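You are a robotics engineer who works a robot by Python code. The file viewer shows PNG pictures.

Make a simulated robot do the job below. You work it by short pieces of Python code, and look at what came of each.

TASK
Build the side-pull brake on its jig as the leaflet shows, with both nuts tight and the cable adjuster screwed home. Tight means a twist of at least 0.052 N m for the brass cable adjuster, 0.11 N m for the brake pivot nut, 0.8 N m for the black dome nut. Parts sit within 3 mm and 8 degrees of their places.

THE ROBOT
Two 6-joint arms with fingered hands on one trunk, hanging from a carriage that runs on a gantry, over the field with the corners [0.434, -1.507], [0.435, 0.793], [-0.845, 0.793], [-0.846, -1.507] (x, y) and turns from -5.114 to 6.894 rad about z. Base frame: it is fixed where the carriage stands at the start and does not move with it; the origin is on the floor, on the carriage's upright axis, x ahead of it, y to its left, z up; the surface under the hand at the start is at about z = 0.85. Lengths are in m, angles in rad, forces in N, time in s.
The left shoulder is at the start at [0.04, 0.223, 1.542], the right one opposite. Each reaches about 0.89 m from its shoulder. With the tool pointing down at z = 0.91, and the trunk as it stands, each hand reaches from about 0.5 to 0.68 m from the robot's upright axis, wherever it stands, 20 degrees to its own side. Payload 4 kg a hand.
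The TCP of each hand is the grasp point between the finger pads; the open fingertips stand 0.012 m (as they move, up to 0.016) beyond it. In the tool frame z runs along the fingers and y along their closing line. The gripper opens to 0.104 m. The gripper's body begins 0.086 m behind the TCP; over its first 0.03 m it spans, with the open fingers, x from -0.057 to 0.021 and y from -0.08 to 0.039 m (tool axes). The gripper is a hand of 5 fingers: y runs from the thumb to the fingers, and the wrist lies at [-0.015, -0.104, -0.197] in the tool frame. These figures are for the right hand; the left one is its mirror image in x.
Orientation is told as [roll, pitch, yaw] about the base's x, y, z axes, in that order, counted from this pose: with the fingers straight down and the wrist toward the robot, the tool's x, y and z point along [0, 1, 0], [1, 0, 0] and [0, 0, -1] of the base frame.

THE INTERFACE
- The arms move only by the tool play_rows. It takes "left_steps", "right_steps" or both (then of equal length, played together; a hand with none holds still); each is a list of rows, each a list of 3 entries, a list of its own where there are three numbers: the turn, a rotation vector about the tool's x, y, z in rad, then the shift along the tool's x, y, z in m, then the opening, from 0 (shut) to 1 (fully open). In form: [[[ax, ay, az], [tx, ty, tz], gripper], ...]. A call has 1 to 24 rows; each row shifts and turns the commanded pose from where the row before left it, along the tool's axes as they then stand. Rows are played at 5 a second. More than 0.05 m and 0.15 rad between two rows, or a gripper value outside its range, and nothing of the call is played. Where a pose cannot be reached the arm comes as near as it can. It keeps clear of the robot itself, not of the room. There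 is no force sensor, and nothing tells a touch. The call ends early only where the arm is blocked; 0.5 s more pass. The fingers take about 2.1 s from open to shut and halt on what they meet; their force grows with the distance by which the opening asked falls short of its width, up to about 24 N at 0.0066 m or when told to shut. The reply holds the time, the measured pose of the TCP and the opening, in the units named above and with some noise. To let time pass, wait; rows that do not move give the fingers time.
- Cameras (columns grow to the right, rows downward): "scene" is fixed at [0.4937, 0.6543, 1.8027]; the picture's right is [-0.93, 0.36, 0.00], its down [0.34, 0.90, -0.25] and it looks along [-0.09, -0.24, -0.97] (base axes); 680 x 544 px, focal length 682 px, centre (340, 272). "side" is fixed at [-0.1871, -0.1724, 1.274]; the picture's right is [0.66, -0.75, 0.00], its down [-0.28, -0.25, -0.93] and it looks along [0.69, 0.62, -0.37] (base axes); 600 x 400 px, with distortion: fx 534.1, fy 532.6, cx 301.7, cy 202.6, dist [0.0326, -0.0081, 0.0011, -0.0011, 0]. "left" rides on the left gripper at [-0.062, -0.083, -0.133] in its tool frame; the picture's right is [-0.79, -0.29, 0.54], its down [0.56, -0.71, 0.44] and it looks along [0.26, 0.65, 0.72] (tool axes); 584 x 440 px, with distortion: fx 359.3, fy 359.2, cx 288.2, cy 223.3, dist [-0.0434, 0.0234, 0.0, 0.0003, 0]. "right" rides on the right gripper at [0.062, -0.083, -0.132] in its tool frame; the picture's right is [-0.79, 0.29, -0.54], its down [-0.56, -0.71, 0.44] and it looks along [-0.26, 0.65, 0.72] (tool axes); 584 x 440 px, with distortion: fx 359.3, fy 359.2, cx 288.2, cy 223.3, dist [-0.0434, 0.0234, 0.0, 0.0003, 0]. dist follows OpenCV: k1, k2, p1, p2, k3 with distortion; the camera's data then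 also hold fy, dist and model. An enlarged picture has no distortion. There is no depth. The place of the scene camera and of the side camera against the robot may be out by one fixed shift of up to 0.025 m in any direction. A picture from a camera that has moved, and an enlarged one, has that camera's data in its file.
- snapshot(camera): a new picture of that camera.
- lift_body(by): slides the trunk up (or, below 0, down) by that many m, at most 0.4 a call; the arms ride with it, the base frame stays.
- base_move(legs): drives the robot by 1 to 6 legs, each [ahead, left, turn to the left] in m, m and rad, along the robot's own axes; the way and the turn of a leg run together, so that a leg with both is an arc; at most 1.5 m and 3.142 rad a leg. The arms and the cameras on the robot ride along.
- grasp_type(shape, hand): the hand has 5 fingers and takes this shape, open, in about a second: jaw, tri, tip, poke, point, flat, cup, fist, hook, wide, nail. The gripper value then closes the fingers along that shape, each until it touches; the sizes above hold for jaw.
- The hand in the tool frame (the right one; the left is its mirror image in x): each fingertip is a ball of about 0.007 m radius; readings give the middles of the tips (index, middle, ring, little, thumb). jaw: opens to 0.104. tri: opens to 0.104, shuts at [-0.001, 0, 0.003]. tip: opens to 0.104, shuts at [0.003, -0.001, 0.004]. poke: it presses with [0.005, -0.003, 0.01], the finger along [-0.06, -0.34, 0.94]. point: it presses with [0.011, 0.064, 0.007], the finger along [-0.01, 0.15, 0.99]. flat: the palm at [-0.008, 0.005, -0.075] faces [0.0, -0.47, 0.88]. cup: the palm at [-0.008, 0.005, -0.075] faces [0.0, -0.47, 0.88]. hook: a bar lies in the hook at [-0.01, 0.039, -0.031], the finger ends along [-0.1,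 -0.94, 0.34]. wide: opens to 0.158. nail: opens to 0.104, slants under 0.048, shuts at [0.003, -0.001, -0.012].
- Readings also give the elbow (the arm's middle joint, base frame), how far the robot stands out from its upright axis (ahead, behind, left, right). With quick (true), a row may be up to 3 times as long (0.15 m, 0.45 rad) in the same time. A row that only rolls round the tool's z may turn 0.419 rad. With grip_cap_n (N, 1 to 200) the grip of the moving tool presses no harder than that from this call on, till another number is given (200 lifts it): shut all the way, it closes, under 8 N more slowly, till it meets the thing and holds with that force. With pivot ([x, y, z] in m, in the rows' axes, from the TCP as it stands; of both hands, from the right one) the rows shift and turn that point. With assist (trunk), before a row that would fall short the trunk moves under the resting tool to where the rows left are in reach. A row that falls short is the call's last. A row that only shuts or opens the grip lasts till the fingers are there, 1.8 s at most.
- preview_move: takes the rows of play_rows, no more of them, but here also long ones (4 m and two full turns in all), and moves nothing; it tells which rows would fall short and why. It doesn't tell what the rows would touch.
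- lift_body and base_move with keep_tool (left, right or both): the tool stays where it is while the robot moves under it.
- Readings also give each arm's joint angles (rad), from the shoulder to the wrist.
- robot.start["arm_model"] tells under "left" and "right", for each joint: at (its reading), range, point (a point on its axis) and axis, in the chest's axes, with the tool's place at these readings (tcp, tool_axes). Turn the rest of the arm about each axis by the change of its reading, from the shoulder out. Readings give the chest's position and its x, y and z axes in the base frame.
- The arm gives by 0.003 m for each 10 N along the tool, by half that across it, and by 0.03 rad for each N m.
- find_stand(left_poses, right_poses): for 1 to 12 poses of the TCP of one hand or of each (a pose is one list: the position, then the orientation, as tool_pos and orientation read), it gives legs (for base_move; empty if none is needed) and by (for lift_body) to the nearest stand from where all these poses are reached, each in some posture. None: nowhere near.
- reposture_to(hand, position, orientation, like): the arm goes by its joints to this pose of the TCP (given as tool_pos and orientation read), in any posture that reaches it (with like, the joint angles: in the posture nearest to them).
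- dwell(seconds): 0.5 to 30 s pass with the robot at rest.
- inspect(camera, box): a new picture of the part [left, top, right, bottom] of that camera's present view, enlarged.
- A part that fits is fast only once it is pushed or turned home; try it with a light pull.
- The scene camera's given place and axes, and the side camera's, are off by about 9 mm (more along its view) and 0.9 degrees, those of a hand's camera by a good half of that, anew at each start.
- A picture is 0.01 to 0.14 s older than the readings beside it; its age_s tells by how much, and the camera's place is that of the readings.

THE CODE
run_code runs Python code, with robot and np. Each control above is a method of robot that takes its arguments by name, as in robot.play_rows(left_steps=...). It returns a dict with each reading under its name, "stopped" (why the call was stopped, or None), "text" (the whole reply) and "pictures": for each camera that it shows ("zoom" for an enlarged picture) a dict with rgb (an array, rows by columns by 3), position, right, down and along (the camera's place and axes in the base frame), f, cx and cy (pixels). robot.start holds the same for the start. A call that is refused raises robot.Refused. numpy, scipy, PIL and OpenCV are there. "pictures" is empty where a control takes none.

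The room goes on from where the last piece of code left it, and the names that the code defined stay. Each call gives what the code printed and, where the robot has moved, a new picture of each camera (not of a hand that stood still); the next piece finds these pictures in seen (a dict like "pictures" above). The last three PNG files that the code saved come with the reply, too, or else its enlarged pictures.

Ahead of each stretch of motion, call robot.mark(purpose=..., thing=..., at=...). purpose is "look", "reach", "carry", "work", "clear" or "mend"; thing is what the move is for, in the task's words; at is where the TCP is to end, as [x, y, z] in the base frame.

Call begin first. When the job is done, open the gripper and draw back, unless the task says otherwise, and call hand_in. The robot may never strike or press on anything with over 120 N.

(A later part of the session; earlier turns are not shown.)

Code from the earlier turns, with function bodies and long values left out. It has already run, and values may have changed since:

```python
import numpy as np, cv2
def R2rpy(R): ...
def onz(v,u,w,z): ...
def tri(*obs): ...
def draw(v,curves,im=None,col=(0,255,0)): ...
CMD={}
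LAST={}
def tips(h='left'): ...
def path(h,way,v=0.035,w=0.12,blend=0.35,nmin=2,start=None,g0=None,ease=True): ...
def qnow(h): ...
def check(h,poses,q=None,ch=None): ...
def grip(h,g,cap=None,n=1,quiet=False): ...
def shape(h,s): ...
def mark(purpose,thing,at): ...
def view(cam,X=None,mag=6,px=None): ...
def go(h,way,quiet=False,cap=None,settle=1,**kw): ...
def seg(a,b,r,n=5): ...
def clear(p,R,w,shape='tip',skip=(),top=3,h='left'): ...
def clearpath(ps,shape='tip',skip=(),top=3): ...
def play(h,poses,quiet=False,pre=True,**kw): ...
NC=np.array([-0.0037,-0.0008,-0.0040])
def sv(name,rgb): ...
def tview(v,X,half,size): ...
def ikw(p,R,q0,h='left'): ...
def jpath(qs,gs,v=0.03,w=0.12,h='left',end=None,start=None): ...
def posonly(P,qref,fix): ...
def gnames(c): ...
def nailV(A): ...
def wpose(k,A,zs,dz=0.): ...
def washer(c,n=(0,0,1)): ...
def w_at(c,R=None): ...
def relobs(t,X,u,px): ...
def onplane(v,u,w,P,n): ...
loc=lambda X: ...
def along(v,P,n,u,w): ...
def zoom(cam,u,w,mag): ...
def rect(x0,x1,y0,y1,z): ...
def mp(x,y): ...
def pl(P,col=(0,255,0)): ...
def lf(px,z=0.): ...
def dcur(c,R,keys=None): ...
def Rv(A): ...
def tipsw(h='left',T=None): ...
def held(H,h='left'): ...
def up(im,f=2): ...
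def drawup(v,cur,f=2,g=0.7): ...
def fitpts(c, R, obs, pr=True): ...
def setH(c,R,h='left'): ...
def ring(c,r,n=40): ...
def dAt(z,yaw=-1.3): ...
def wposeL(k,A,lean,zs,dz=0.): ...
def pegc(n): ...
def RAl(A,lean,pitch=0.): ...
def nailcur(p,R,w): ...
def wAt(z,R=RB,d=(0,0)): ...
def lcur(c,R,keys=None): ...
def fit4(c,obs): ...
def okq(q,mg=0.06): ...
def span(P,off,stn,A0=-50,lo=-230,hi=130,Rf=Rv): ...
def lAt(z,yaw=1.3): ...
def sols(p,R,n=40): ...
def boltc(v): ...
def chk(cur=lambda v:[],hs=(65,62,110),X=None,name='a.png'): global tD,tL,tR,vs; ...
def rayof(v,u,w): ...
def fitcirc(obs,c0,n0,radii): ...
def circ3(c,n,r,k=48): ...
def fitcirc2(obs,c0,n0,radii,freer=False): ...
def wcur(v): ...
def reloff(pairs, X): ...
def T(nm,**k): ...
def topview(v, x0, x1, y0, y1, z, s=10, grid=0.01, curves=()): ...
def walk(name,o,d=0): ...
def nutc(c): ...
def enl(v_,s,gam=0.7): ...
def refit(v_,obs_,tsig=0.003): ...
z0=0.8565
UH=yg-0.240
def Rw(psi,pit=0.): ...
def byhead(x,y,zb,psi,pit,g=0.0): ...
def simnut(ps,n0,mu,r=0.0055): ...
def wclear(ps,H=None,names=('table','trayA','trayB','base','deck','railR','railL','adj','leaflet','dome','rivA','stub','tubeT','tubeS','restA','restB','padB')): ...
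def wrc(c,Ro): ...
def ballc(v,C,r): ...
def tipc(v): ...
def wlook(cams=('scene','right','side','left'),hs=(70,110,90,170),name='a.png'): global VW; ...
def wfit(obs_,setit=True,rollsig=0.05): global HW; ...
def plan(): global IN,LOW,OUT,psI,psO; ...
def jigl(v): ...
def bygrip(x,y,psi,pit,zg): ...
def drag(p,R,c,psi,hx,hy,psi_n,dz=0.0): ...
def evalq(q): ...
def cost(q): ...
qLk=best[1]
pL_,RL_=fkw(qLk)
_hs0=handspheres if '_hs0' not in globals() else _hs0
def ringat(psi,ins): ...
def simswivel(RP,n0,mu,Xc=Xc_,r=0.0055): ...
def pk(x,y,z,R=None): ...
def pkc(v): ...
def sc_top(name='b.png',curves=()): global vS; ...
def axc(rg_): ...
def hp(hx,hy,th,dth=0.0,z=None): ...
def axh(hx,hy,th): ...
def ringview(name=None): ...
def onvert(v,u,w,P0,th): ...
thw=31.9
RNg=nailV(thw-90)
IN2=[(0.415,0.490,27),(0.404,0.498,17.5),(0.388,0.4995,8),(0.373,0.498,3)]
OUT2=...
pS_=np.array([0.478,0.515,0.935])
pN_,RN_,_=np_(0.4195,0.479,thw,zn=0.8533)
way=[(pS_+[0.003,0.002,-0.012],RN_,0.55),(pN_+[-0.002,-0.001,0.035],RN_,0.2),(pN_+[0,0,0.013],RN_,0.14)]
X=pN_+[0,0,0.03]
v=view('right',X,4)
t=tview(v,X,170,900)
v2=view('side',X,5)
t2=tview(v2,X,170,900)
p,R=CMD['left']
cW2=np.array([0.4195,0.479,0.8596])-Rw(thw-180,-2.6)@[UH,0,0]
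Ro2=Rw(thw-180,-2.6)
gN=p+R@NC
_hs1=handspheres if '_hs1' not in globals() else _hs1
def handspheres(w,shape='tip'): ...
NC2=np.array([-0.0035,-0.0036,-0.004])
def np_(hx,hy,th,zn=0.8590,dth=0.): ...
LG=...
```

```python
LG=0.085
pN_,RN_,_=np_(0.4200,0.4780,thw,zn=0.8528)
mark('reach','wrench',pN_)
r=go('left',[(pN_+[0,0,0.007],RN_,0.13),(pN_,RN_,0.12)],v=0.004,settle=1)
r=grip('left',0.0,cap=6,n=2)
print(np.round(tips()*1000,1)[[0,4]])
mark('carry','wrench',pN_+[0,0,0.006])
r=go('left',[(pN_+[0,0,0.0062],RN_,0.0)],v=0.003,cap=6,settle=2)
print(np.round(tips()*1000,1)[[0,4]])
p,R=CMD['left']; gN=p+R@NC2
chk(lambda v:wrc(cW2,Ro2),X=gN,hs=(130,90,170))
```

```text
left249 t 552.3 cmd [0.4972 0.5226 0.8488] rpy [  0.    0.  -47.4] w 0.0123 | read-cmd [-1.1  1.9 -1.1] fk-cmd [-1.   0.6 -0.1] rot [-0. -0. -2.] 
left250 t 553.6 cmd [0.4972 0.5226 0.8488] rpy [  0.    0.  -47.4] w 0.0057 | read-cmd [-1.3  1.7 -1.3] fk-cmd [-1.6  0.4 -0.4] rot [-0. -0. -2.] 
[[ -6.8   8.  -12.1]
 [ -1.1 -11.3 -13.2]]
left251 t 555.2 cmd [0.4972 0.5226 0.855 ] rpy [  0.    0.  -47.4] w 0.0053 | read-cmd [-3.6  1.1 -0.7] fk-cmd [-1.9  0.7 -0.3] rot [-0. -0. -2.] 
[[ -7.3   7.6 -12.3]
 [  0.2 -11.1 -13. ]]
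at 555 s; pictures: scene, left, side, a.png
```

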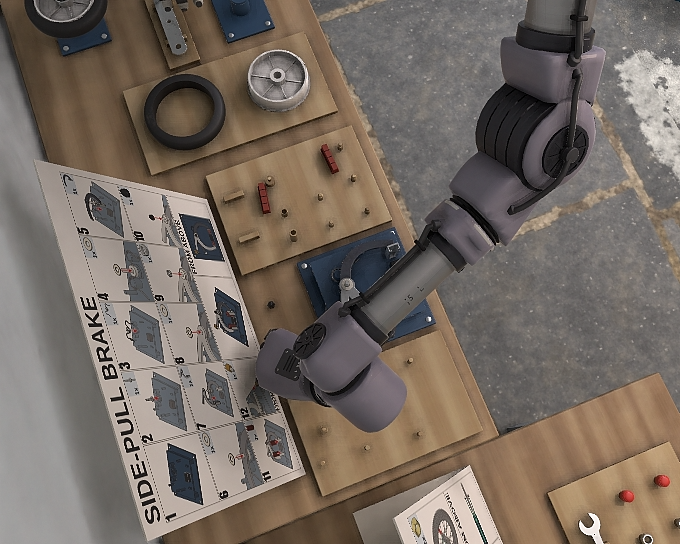

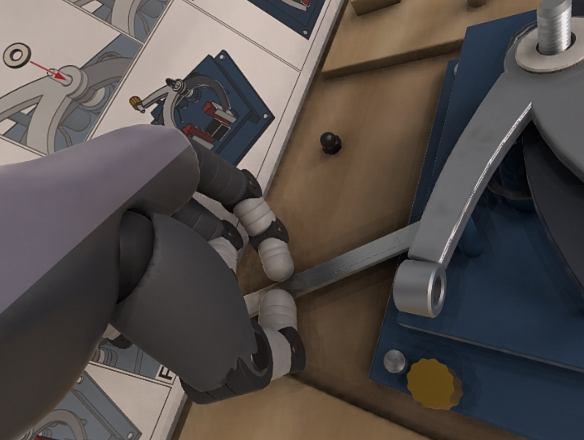

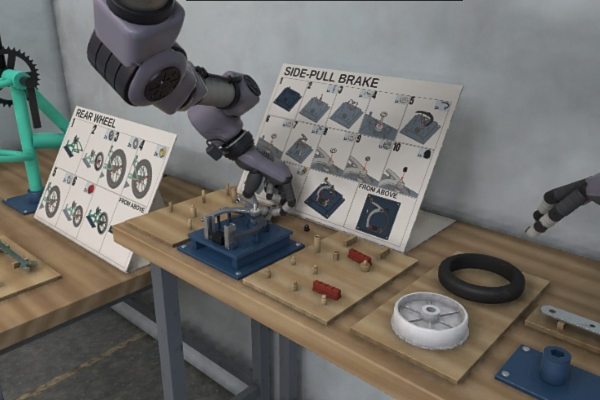

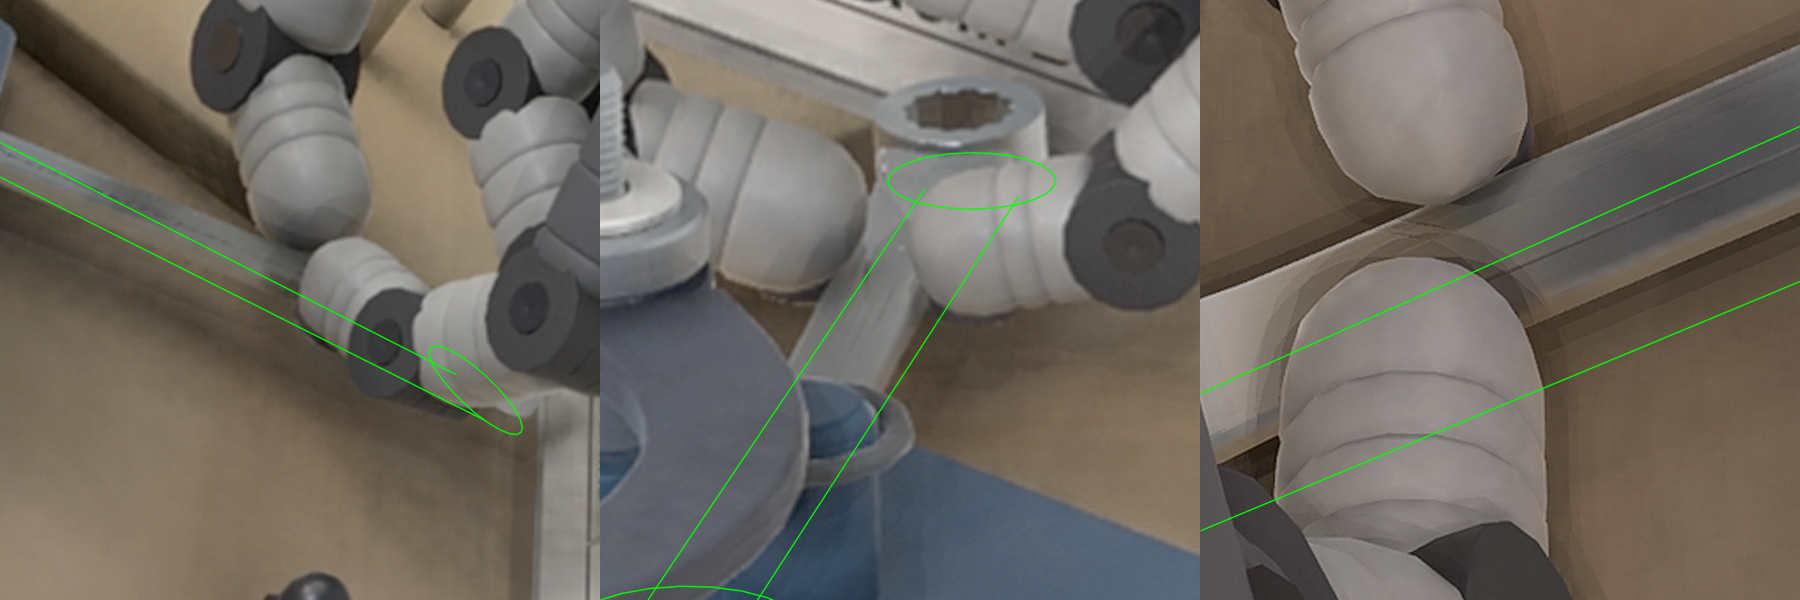

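```python
way=[np_(*a,zn=0.8588) for a in [(0.4165,0.489,27.5),(0.405,0.497,17.5),(0.389,0.499,8),(0.374,0.497,3)]]
mark('work','pivot nut',way[-1][0])
r=go('left',way,v=0.007,w=0.06,cap=6,settle=2)
print(np.round(tips()*1000,1)[[0,4]])
X=np.array([0.465,0.50,0.86]); v=view('right',X,6); t=tview(v,X,150,900); v2=view('left',X,3); t2=tview(v2,X,220,900)
def axz(hx,hy,th,z0_=0.861,z1_=0.8645): u=np.array([np.cos(np.radians(th)),np.sin(np.radians(th)),0]); h=np.array([hx,hy,z0_]); e=h+u*0.1218; e[2]=z1_; return [np.array([h,e]),ring(h,0.011),ring(e+[0,0,0.0013],0.0085)]
sv('a.png',np.hstack([draw(t,axz(0.374,0.497,3)),draw(t2,axz(0.374,0.497,3))]))
```

```text
left252 t 558.1 cmd [0.4631 0.4988 0.8548] rpy [  0.1   0.2 -76.1] w 0.0053 | read-cmd [-0.8  1.5 -2.2] fk-cmd [-0.7  0.4 -0.1] rot [ 4. -1.  2.] 
[[ -7.3   7.6 -12.3]
 [  0.1 -11.9 -13.4]]
at 558 s; pictures: scene, left, side, a.png
```

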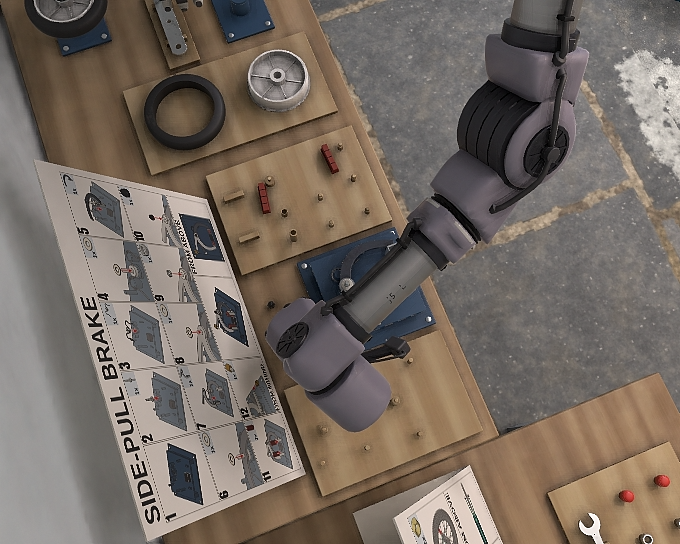

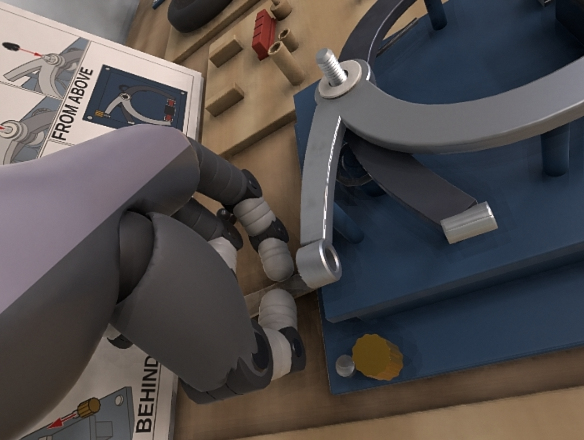

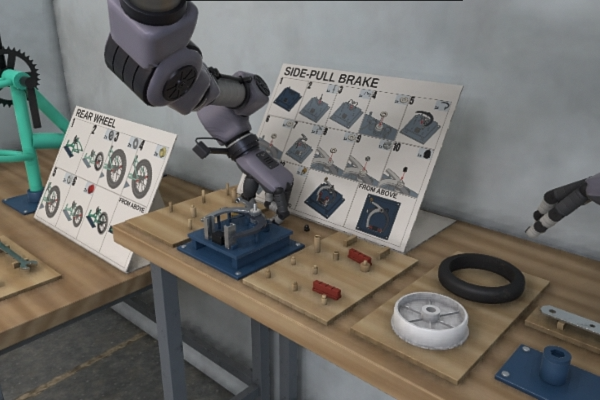

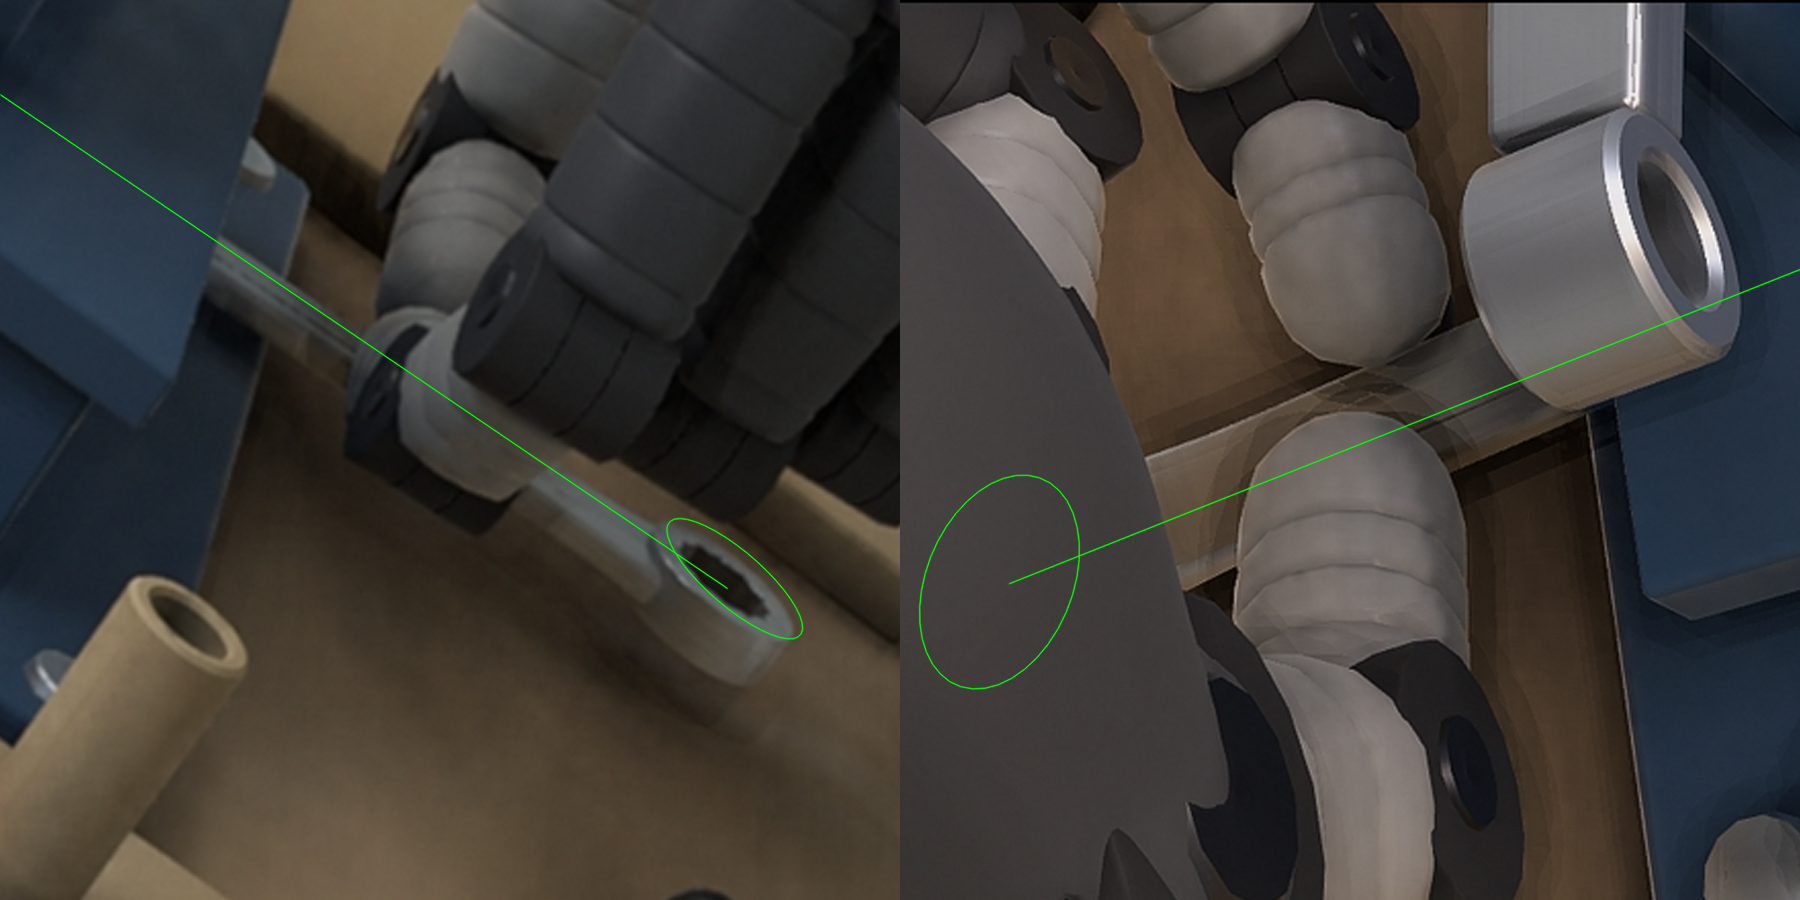

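```python
way=[np_(*a,zn=0.8585) for a in [(0.373,0.475,6),(0.374,0.4555,9),(0.382,0.4485,14),(0.393,0.4425,21),(0.405,0.4385,31),(0.4185,0.4365,41)]]
mark('work','pivot nut',way[-1][0])
r=go('left',way,v=0.0065,w=0.055,cap=6,settle=2)
print(np.round(tips()*1000,1)[[0,4]])
sc_top(curves=axh(0.4185,0.4365,41))
X=np.array([0.445,0.45,0.86]); v=view('right',X,6); t=tview(v,X,130,900); v2=view('left',X,3); t2=tview(v2,X,220,900)
sv('a.png',np.hstack([draw(t,axz(0.4185,0.4365,41)),draw(t2,axz(0.4185,0.4365,41))]))
```

```text
left253 t 562.2 cmd [0.4876 0.4928 0.8545] rpy [ -0.1   0.2 -38.3] w 0.0049 | read-cmd [-0.5  2.5 -2.2] fk-cmd [-0.3  0.2 -0.6] rot [ 0.  4. -0.] 
[[ -7.3   7.6 -12.3]
 [ -0.1 -11.8 -13.4]]
at 562 s; pictures: scene, left, side, b.png, a.png
```

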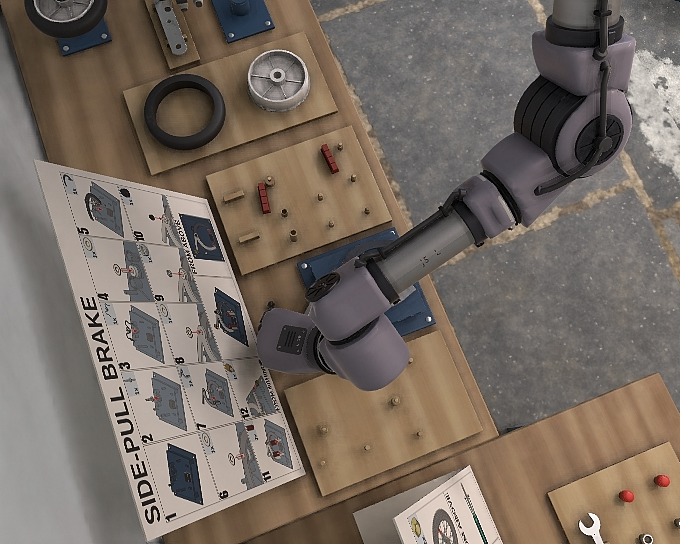

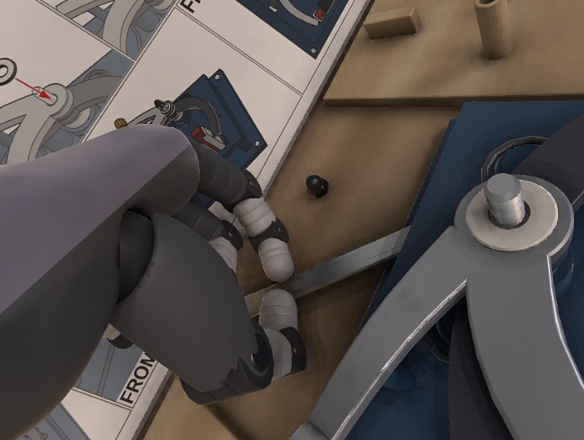

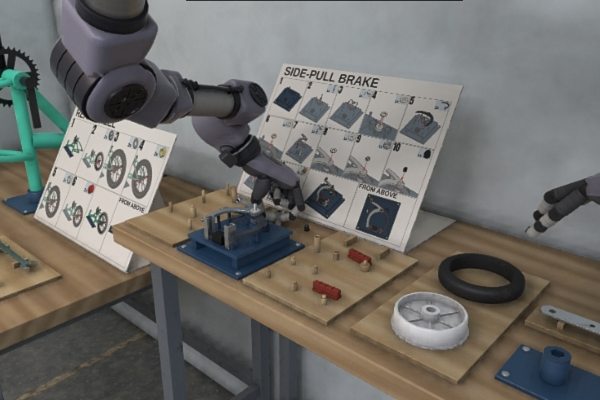

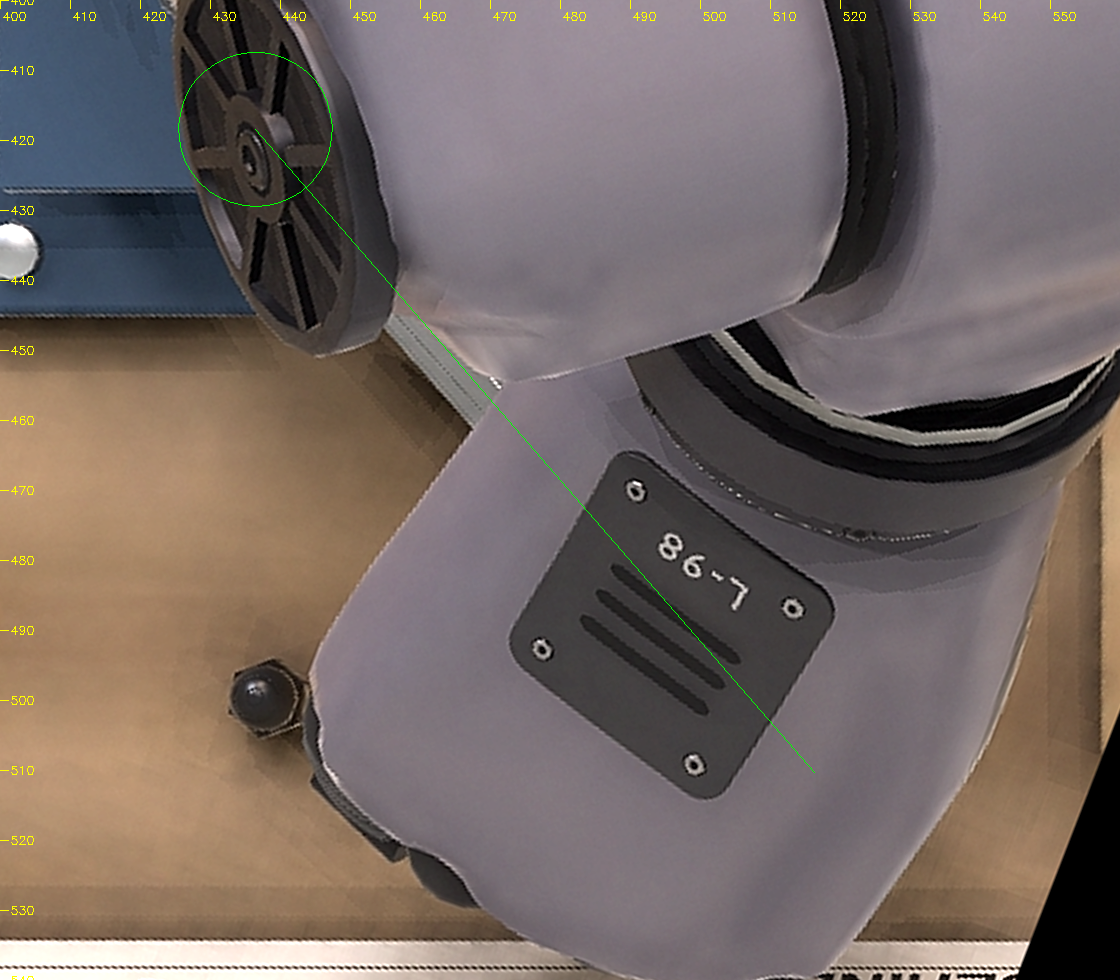

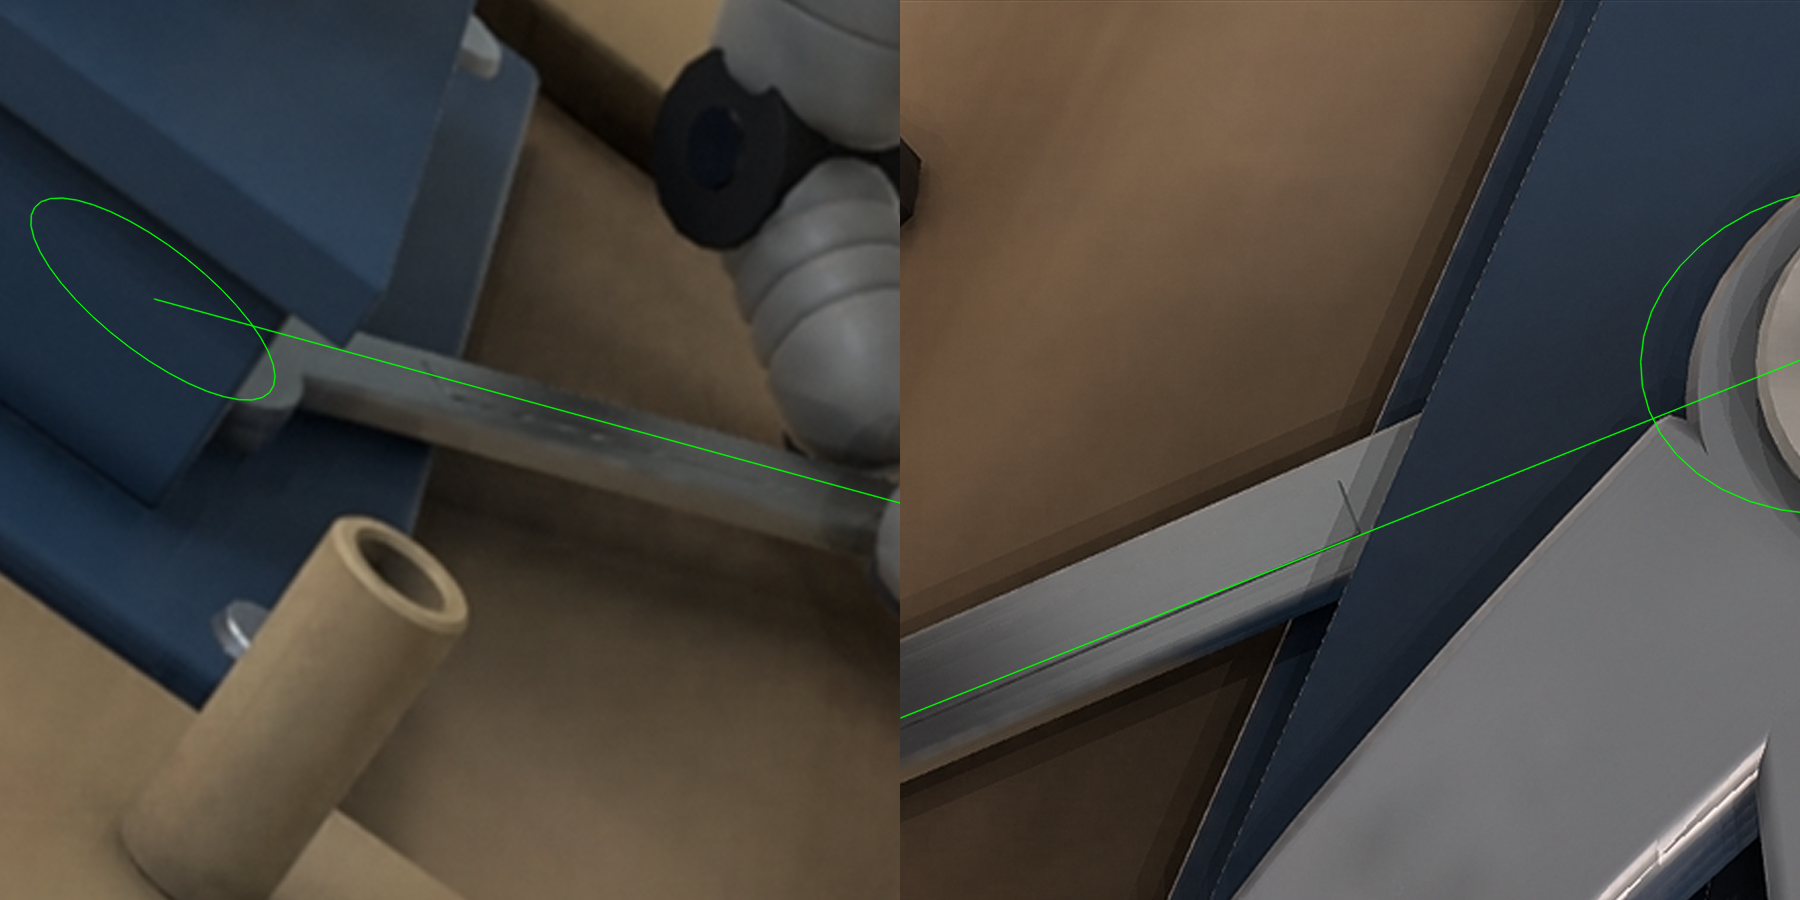

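```python
print(qnow('right'),CMD['right'][0],np.degrees(R2rpy(CMD['right'][1])),LAST.get('right_elbow'),LAST.get('left_elbow'))
print({k:v for k,v in LAST.items() if k not in('pictures','text') and 'finger' not in k})
for h in('left','right'): print(h,[(j['range'],np.round(j['point'],3).tolist(),np.round(j['axis'],2).tolist()) for j in robot.start['arm_model'][h]['joints']] if 'joints' in robot.start['arm_model'][h] else robot.start['arm_model'][h])
```

```text
[-0.051  0.044  1.695 -2.183  1.456  1.716] [ 0.4508 -0.0277  0.9797] [ -1.5569 -16.3221  81.7239] [0.1292, -0.2265, 1.099] [0.1451, 0.4419, 1.1701]
{'stopped': None, 'time_s': 562.2, 'left_tool_pos': [0.4871, 0.4953, 0.8523], 'left_orientation': [-0.002, 0.003, -0.668], 'left_width': 0.0049, 'left_shape': 'nail', 'left_joint angles': [0.033, 0.651, 0.0, 1.272, 1.246, -1.0, -1.098], 'left_elbow': [0.1451, 0.4419, 1.1701], 'right_tool_pos': [0.4507, -0.0263, 0.9802], 'right_orientation': [-0.027, -0.284, 1.427], 'right_width': 0.1038, 'right_shape': 'jaw', 'right_joint angles': [-0.051, 0.044, 0.0, 1.695, -2.183, 1.456, 1.716], 'right_elbow': [0.1292, -0.2265, 1.099], "left joints allow a turn about the tool's z of": [0.873, -3.491], 'trunk travel left (down, up)': [-0.616, 0.184], 'robot x, y, heading': [0.0715, 0.0129, 0.021], 'stands out': [0.481, 0.094, 0.611, 0.29], 'chest position': [0.0738, 0.01, 1.4419], 'chest axes': [[0.9998, 0.0209, 0.0001], [-0.0209, 0.9998, 0.0], [-0.0001, 0.0, 1.0]]}
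left {'at': [-0.59847, 0.83549, 0.0, 2.24676, 0.30369, -0.92206, 0.62116], 'range': [[-1.15192, 2.96706], [-0.40143, 2.56563], [0.0, 0.0], [0.03491, 2.51327], [-2.86234, 2.86234], [-2.00713, 2.00713], [-3.00197, 3.00197]], 'point': [[0.04, 0.1523, 0.0], [0.04, 0.223, 0.0], [0.001, 0.2996, -0.0572], [-0.065, 0.4782, -0.2078], [0.0288, 0.4499, -0.2407], [0.2429, 0.4033, -0.2383], [0.276, 0.4033, -0.2822]], 'axis': [[0.0, -1.0, 0.0], [0.8262, 0.0, -0.5633], [0.0, 0.0, 0.0], [-0.4178, -0.6708, -0.6127], [-0.881, 0.464, 0.0927], [-0.4651, -0.8132, -0.3499], [-0.6016, 0.0003, 0.7988]], 'slides': [False, False, False, False, False, False, False], 'tcp': [0.3473, 0.3882, -0.4355], 'tool_axes': [[0.0002, 1.0, -0.0003], [1.0, -0.0002, -0.0002], [-0.0002, -0.0003, -1.0]]}
right {'at': [0.906, -0.37839, 0.0, 0.15376, 2.40279, 0.55851, -2.38185], 'range': [[-1.15192, 2.96706], [-0.40143, 2.56563], [0.0, 0.0], [0.03491, 2.51327], [-2.86234, 2.86234], [-2.00713, 2.00713], [-3.00197, 3.00197]], 'point': [[0.04, -0.1524, 0.0], [0.04, -0.223, 0.0], [0.1155, -0.1849, -0.0592], [0.3104, -0.0959, -0.1734], [0.3761, -0.0581, -0.2437], [0.5133, 0.0639, -0.3633], [0.5464, 0.0639, -0.4072]], 'axis': [[0.0, -1.0, 0.0], [-0.6169, 0.0, -0.787], [0.0, 0.0, 0.0], [0.2907, -0.9293, -0.2279], [0.8172, 0.365, -0.446], [-0.55, 0.725, -0.4145], [0.6018, 0.0, -0.7986]], 'slides': [False, False, False, False, False, False, False], 'tcp': [0.6178, 0.0789, -0.5606], 'tool_axes': [[0.0001, 1.0, 0.0001], [1.0, -0.0001, 0.0], [0.0, 0.0001, -1.0]]}
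at 562 s; pictures: none, as the robot has not moved
```

```python
X=np.array([0.32,0.465,0.862]); v=view('side',X,6); sv('a.png',enl(v,2.5,0.6))
print([onz(v,u,w,0.858).round(3) for u,w in((300,200),)])
```

```text
[array([0.324, 0.469, 0.858])]
at 562 s; pictures: a.png
```

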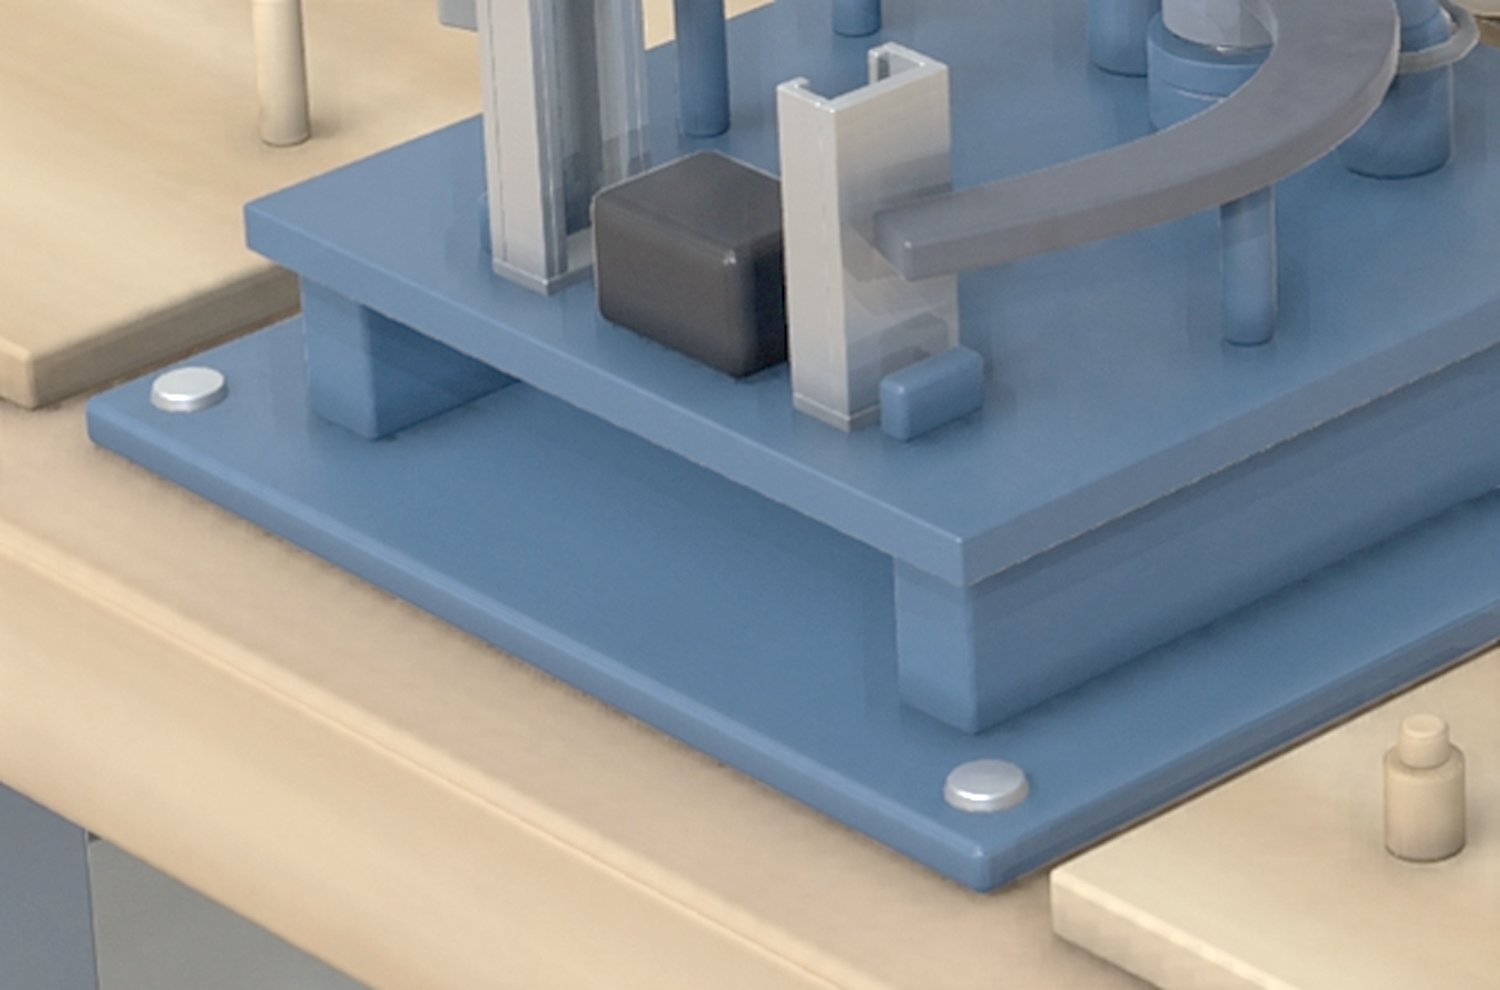

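```python
pD_,RD_,_=np_(0.4185,0.4365,41,zn=0.8533)
mark('mend','wrench',pD_)
r=go('left',[(pD_,RD_,0.0)],v=0.004,cap=6,settle=0)
r=play('left',[(pD_,RD_,0.14)],grip_cap_n=200)
way1=[(pD_+[0,0,0.012],RD_,0.14),(pD_+[-0.002,-0.002,0.045],RD_,0.14),(pD_+[-0.012,-0.004,0.095],RD_,0.14)]
ps1=path('left',way1,v=0.022)[:-1]
qa_=check('left',ps1)[0][-1]
qLk2=ikw(pL_+[0,0,-0.006],RL_,qLk)
qb_=posonly(np.array([0.35,0.47,0.975]),0.65*qa_+0.35*qLk2,(3,4,5)); qc_=posonly(np.array([0.21,0.44,0.925]),0.2*qa_+0.8*qLk2,(3,4,5))
ps2,Q2=jpath([qa_,qb_,qc_,qLk2],[0.14]*4,v=0.042,w=0.135)
ps=ps1+ps2
cl=clearpath(ps[2:],'nail',skip=('wrench','ring'),top=4); print(len(ps),cl)
assert cl[0][0]>8
mark('look','pivot nut',ps[-1][0])
r=play('left',ps+[ps[-1]])
X=np.array([0.38,0.468,0.862])
vT2=view('left',X,3)
sv('b.png',enl(vT2,3))
```

```text
left254 t 563.1 cmd [0.4876 0.4928 0.8493] rpy [ -0.1   0.2 -38.3] w 0.0055 | read-cmd [-1.   1.9  0.6] fk-cmd [-1.6 -0.6 -0.6] rot [ 0.  4. -0.] 
left255 t 564.6 cmd [0.4876 0.4928 0.8493] rpy [ -0.1   0.2 -38.3] w 0.0151 | read-cmd [-1.2  1.2 -1.4] fk-cmd [-0.3 -0.3 -0.4] rot [ 0.  4. -0.] 
23 [(20.2, 'thumb', 'eye', 0), (23.3, 'index', 'table', 20), (24.1, 'thumb', 'lev', 0), (26.0, 'thumb', 'deck', 0)]
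left256 t 570.5 cmd [0.2051 0.4305 0.7786] rpy [-36.8 -12.6  -2.2] w 0.0151 | read-cmd [-0.3  2.1 -2.4] fk-cmd [ 0.4  0.4 -1.4] rot [-4.  0.  5.]
at 570 s; pictures: scene, left, side, b.png
```

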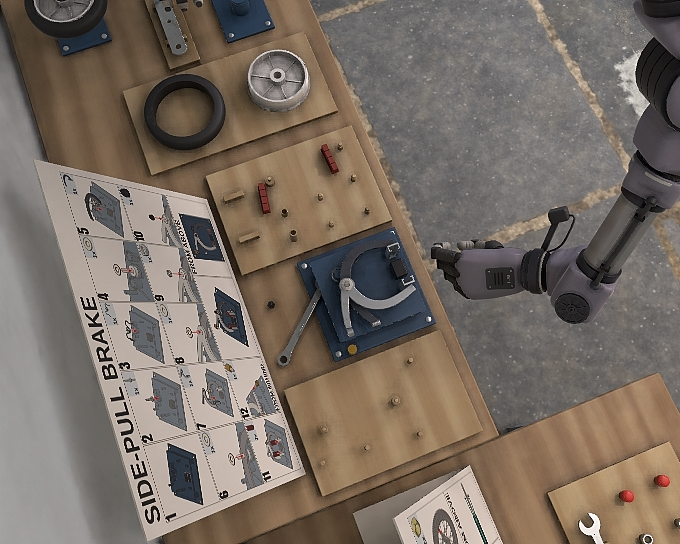

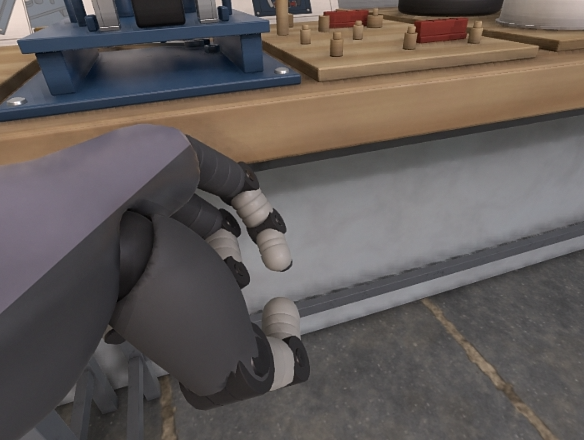

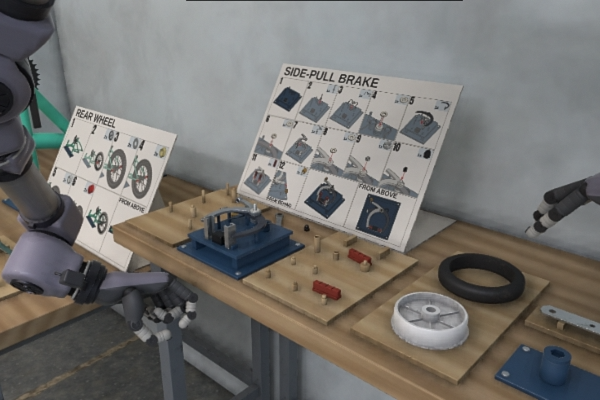

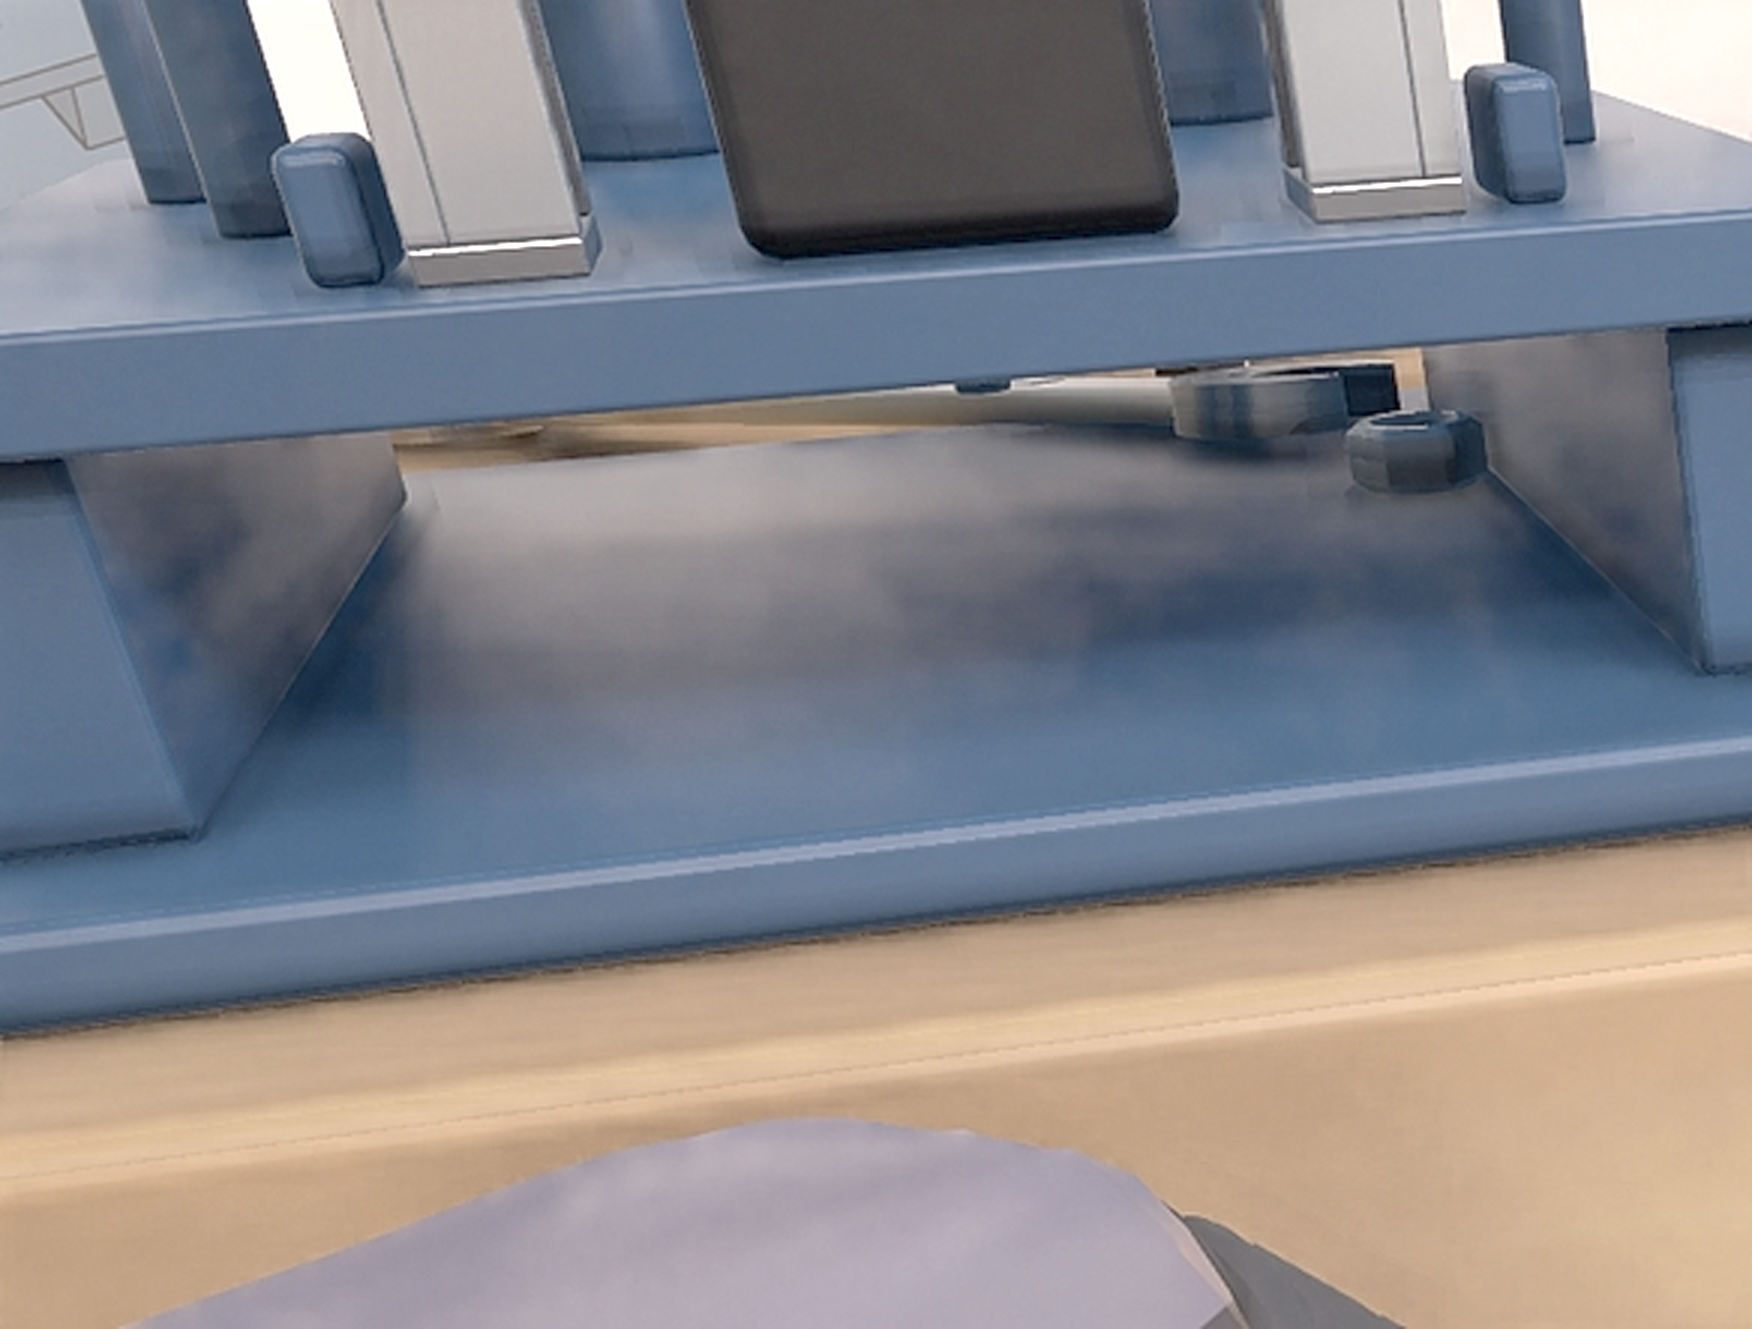

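```python
ob=[((0.3050,0.5143,z0),(200,838)),((0.4247,0.5143,z0),(406,498)),((0.3050,0.4223,z0),(1703,674)),((0.4247,0.4223,z0),(1430,412))]
oz,pj,res,x=refit(vT2,[(X,np.array(uv)/3) for X,uv in ob]); print(res,x)
print('front foot',oz(1415/3,493/3,z0),'centre',oz(1419/3,483/3,z0),'top hole',oz(1410/3,420/3,z0+0.0048))
Pn_=oz(1419/3,483/3,z0)
s_=np.linalg.norm(pj(Pn_+[0,0.001,0])-pj(Pn_))*3; print('width',140/s_)
print('head left',oz(1175/3,432/3,z0+0.0008),'tm tip',oz(1348/3,424/3,z0+0.001),'tp tip',oz(1397/3,408/3,z0+0.001))
v=view('scene',np.array([0.46,0.475,0.86]),4)
sv('a.png',topview(v,0.40,0.545,0.40,0.56,0.858,7))
v=view('left',Pn_,6); sv('b.png',enl(v,2.5))
```

```text
[-0.3 -0.2 -0.6  0.6  0.4  0.   0.6 -0.3 -3.6 -0.3  2.2] [-0.0108 -0.001   0.0065  0.0078  0.0038  0.0147]
front foot [0.3819 0.4303 0.8565] centre [0.3865 0.4292 0.8565] top hole [0.3874 0.4291 0.8613]
width 12.044244796688293
head left [0.4199 0.4469 0.8573] tm tip [0.4145 0.4315 0.8575] tp tip [0.4214 0.426  0.8575]
at 570 s; pictures: a.png, b.png
```

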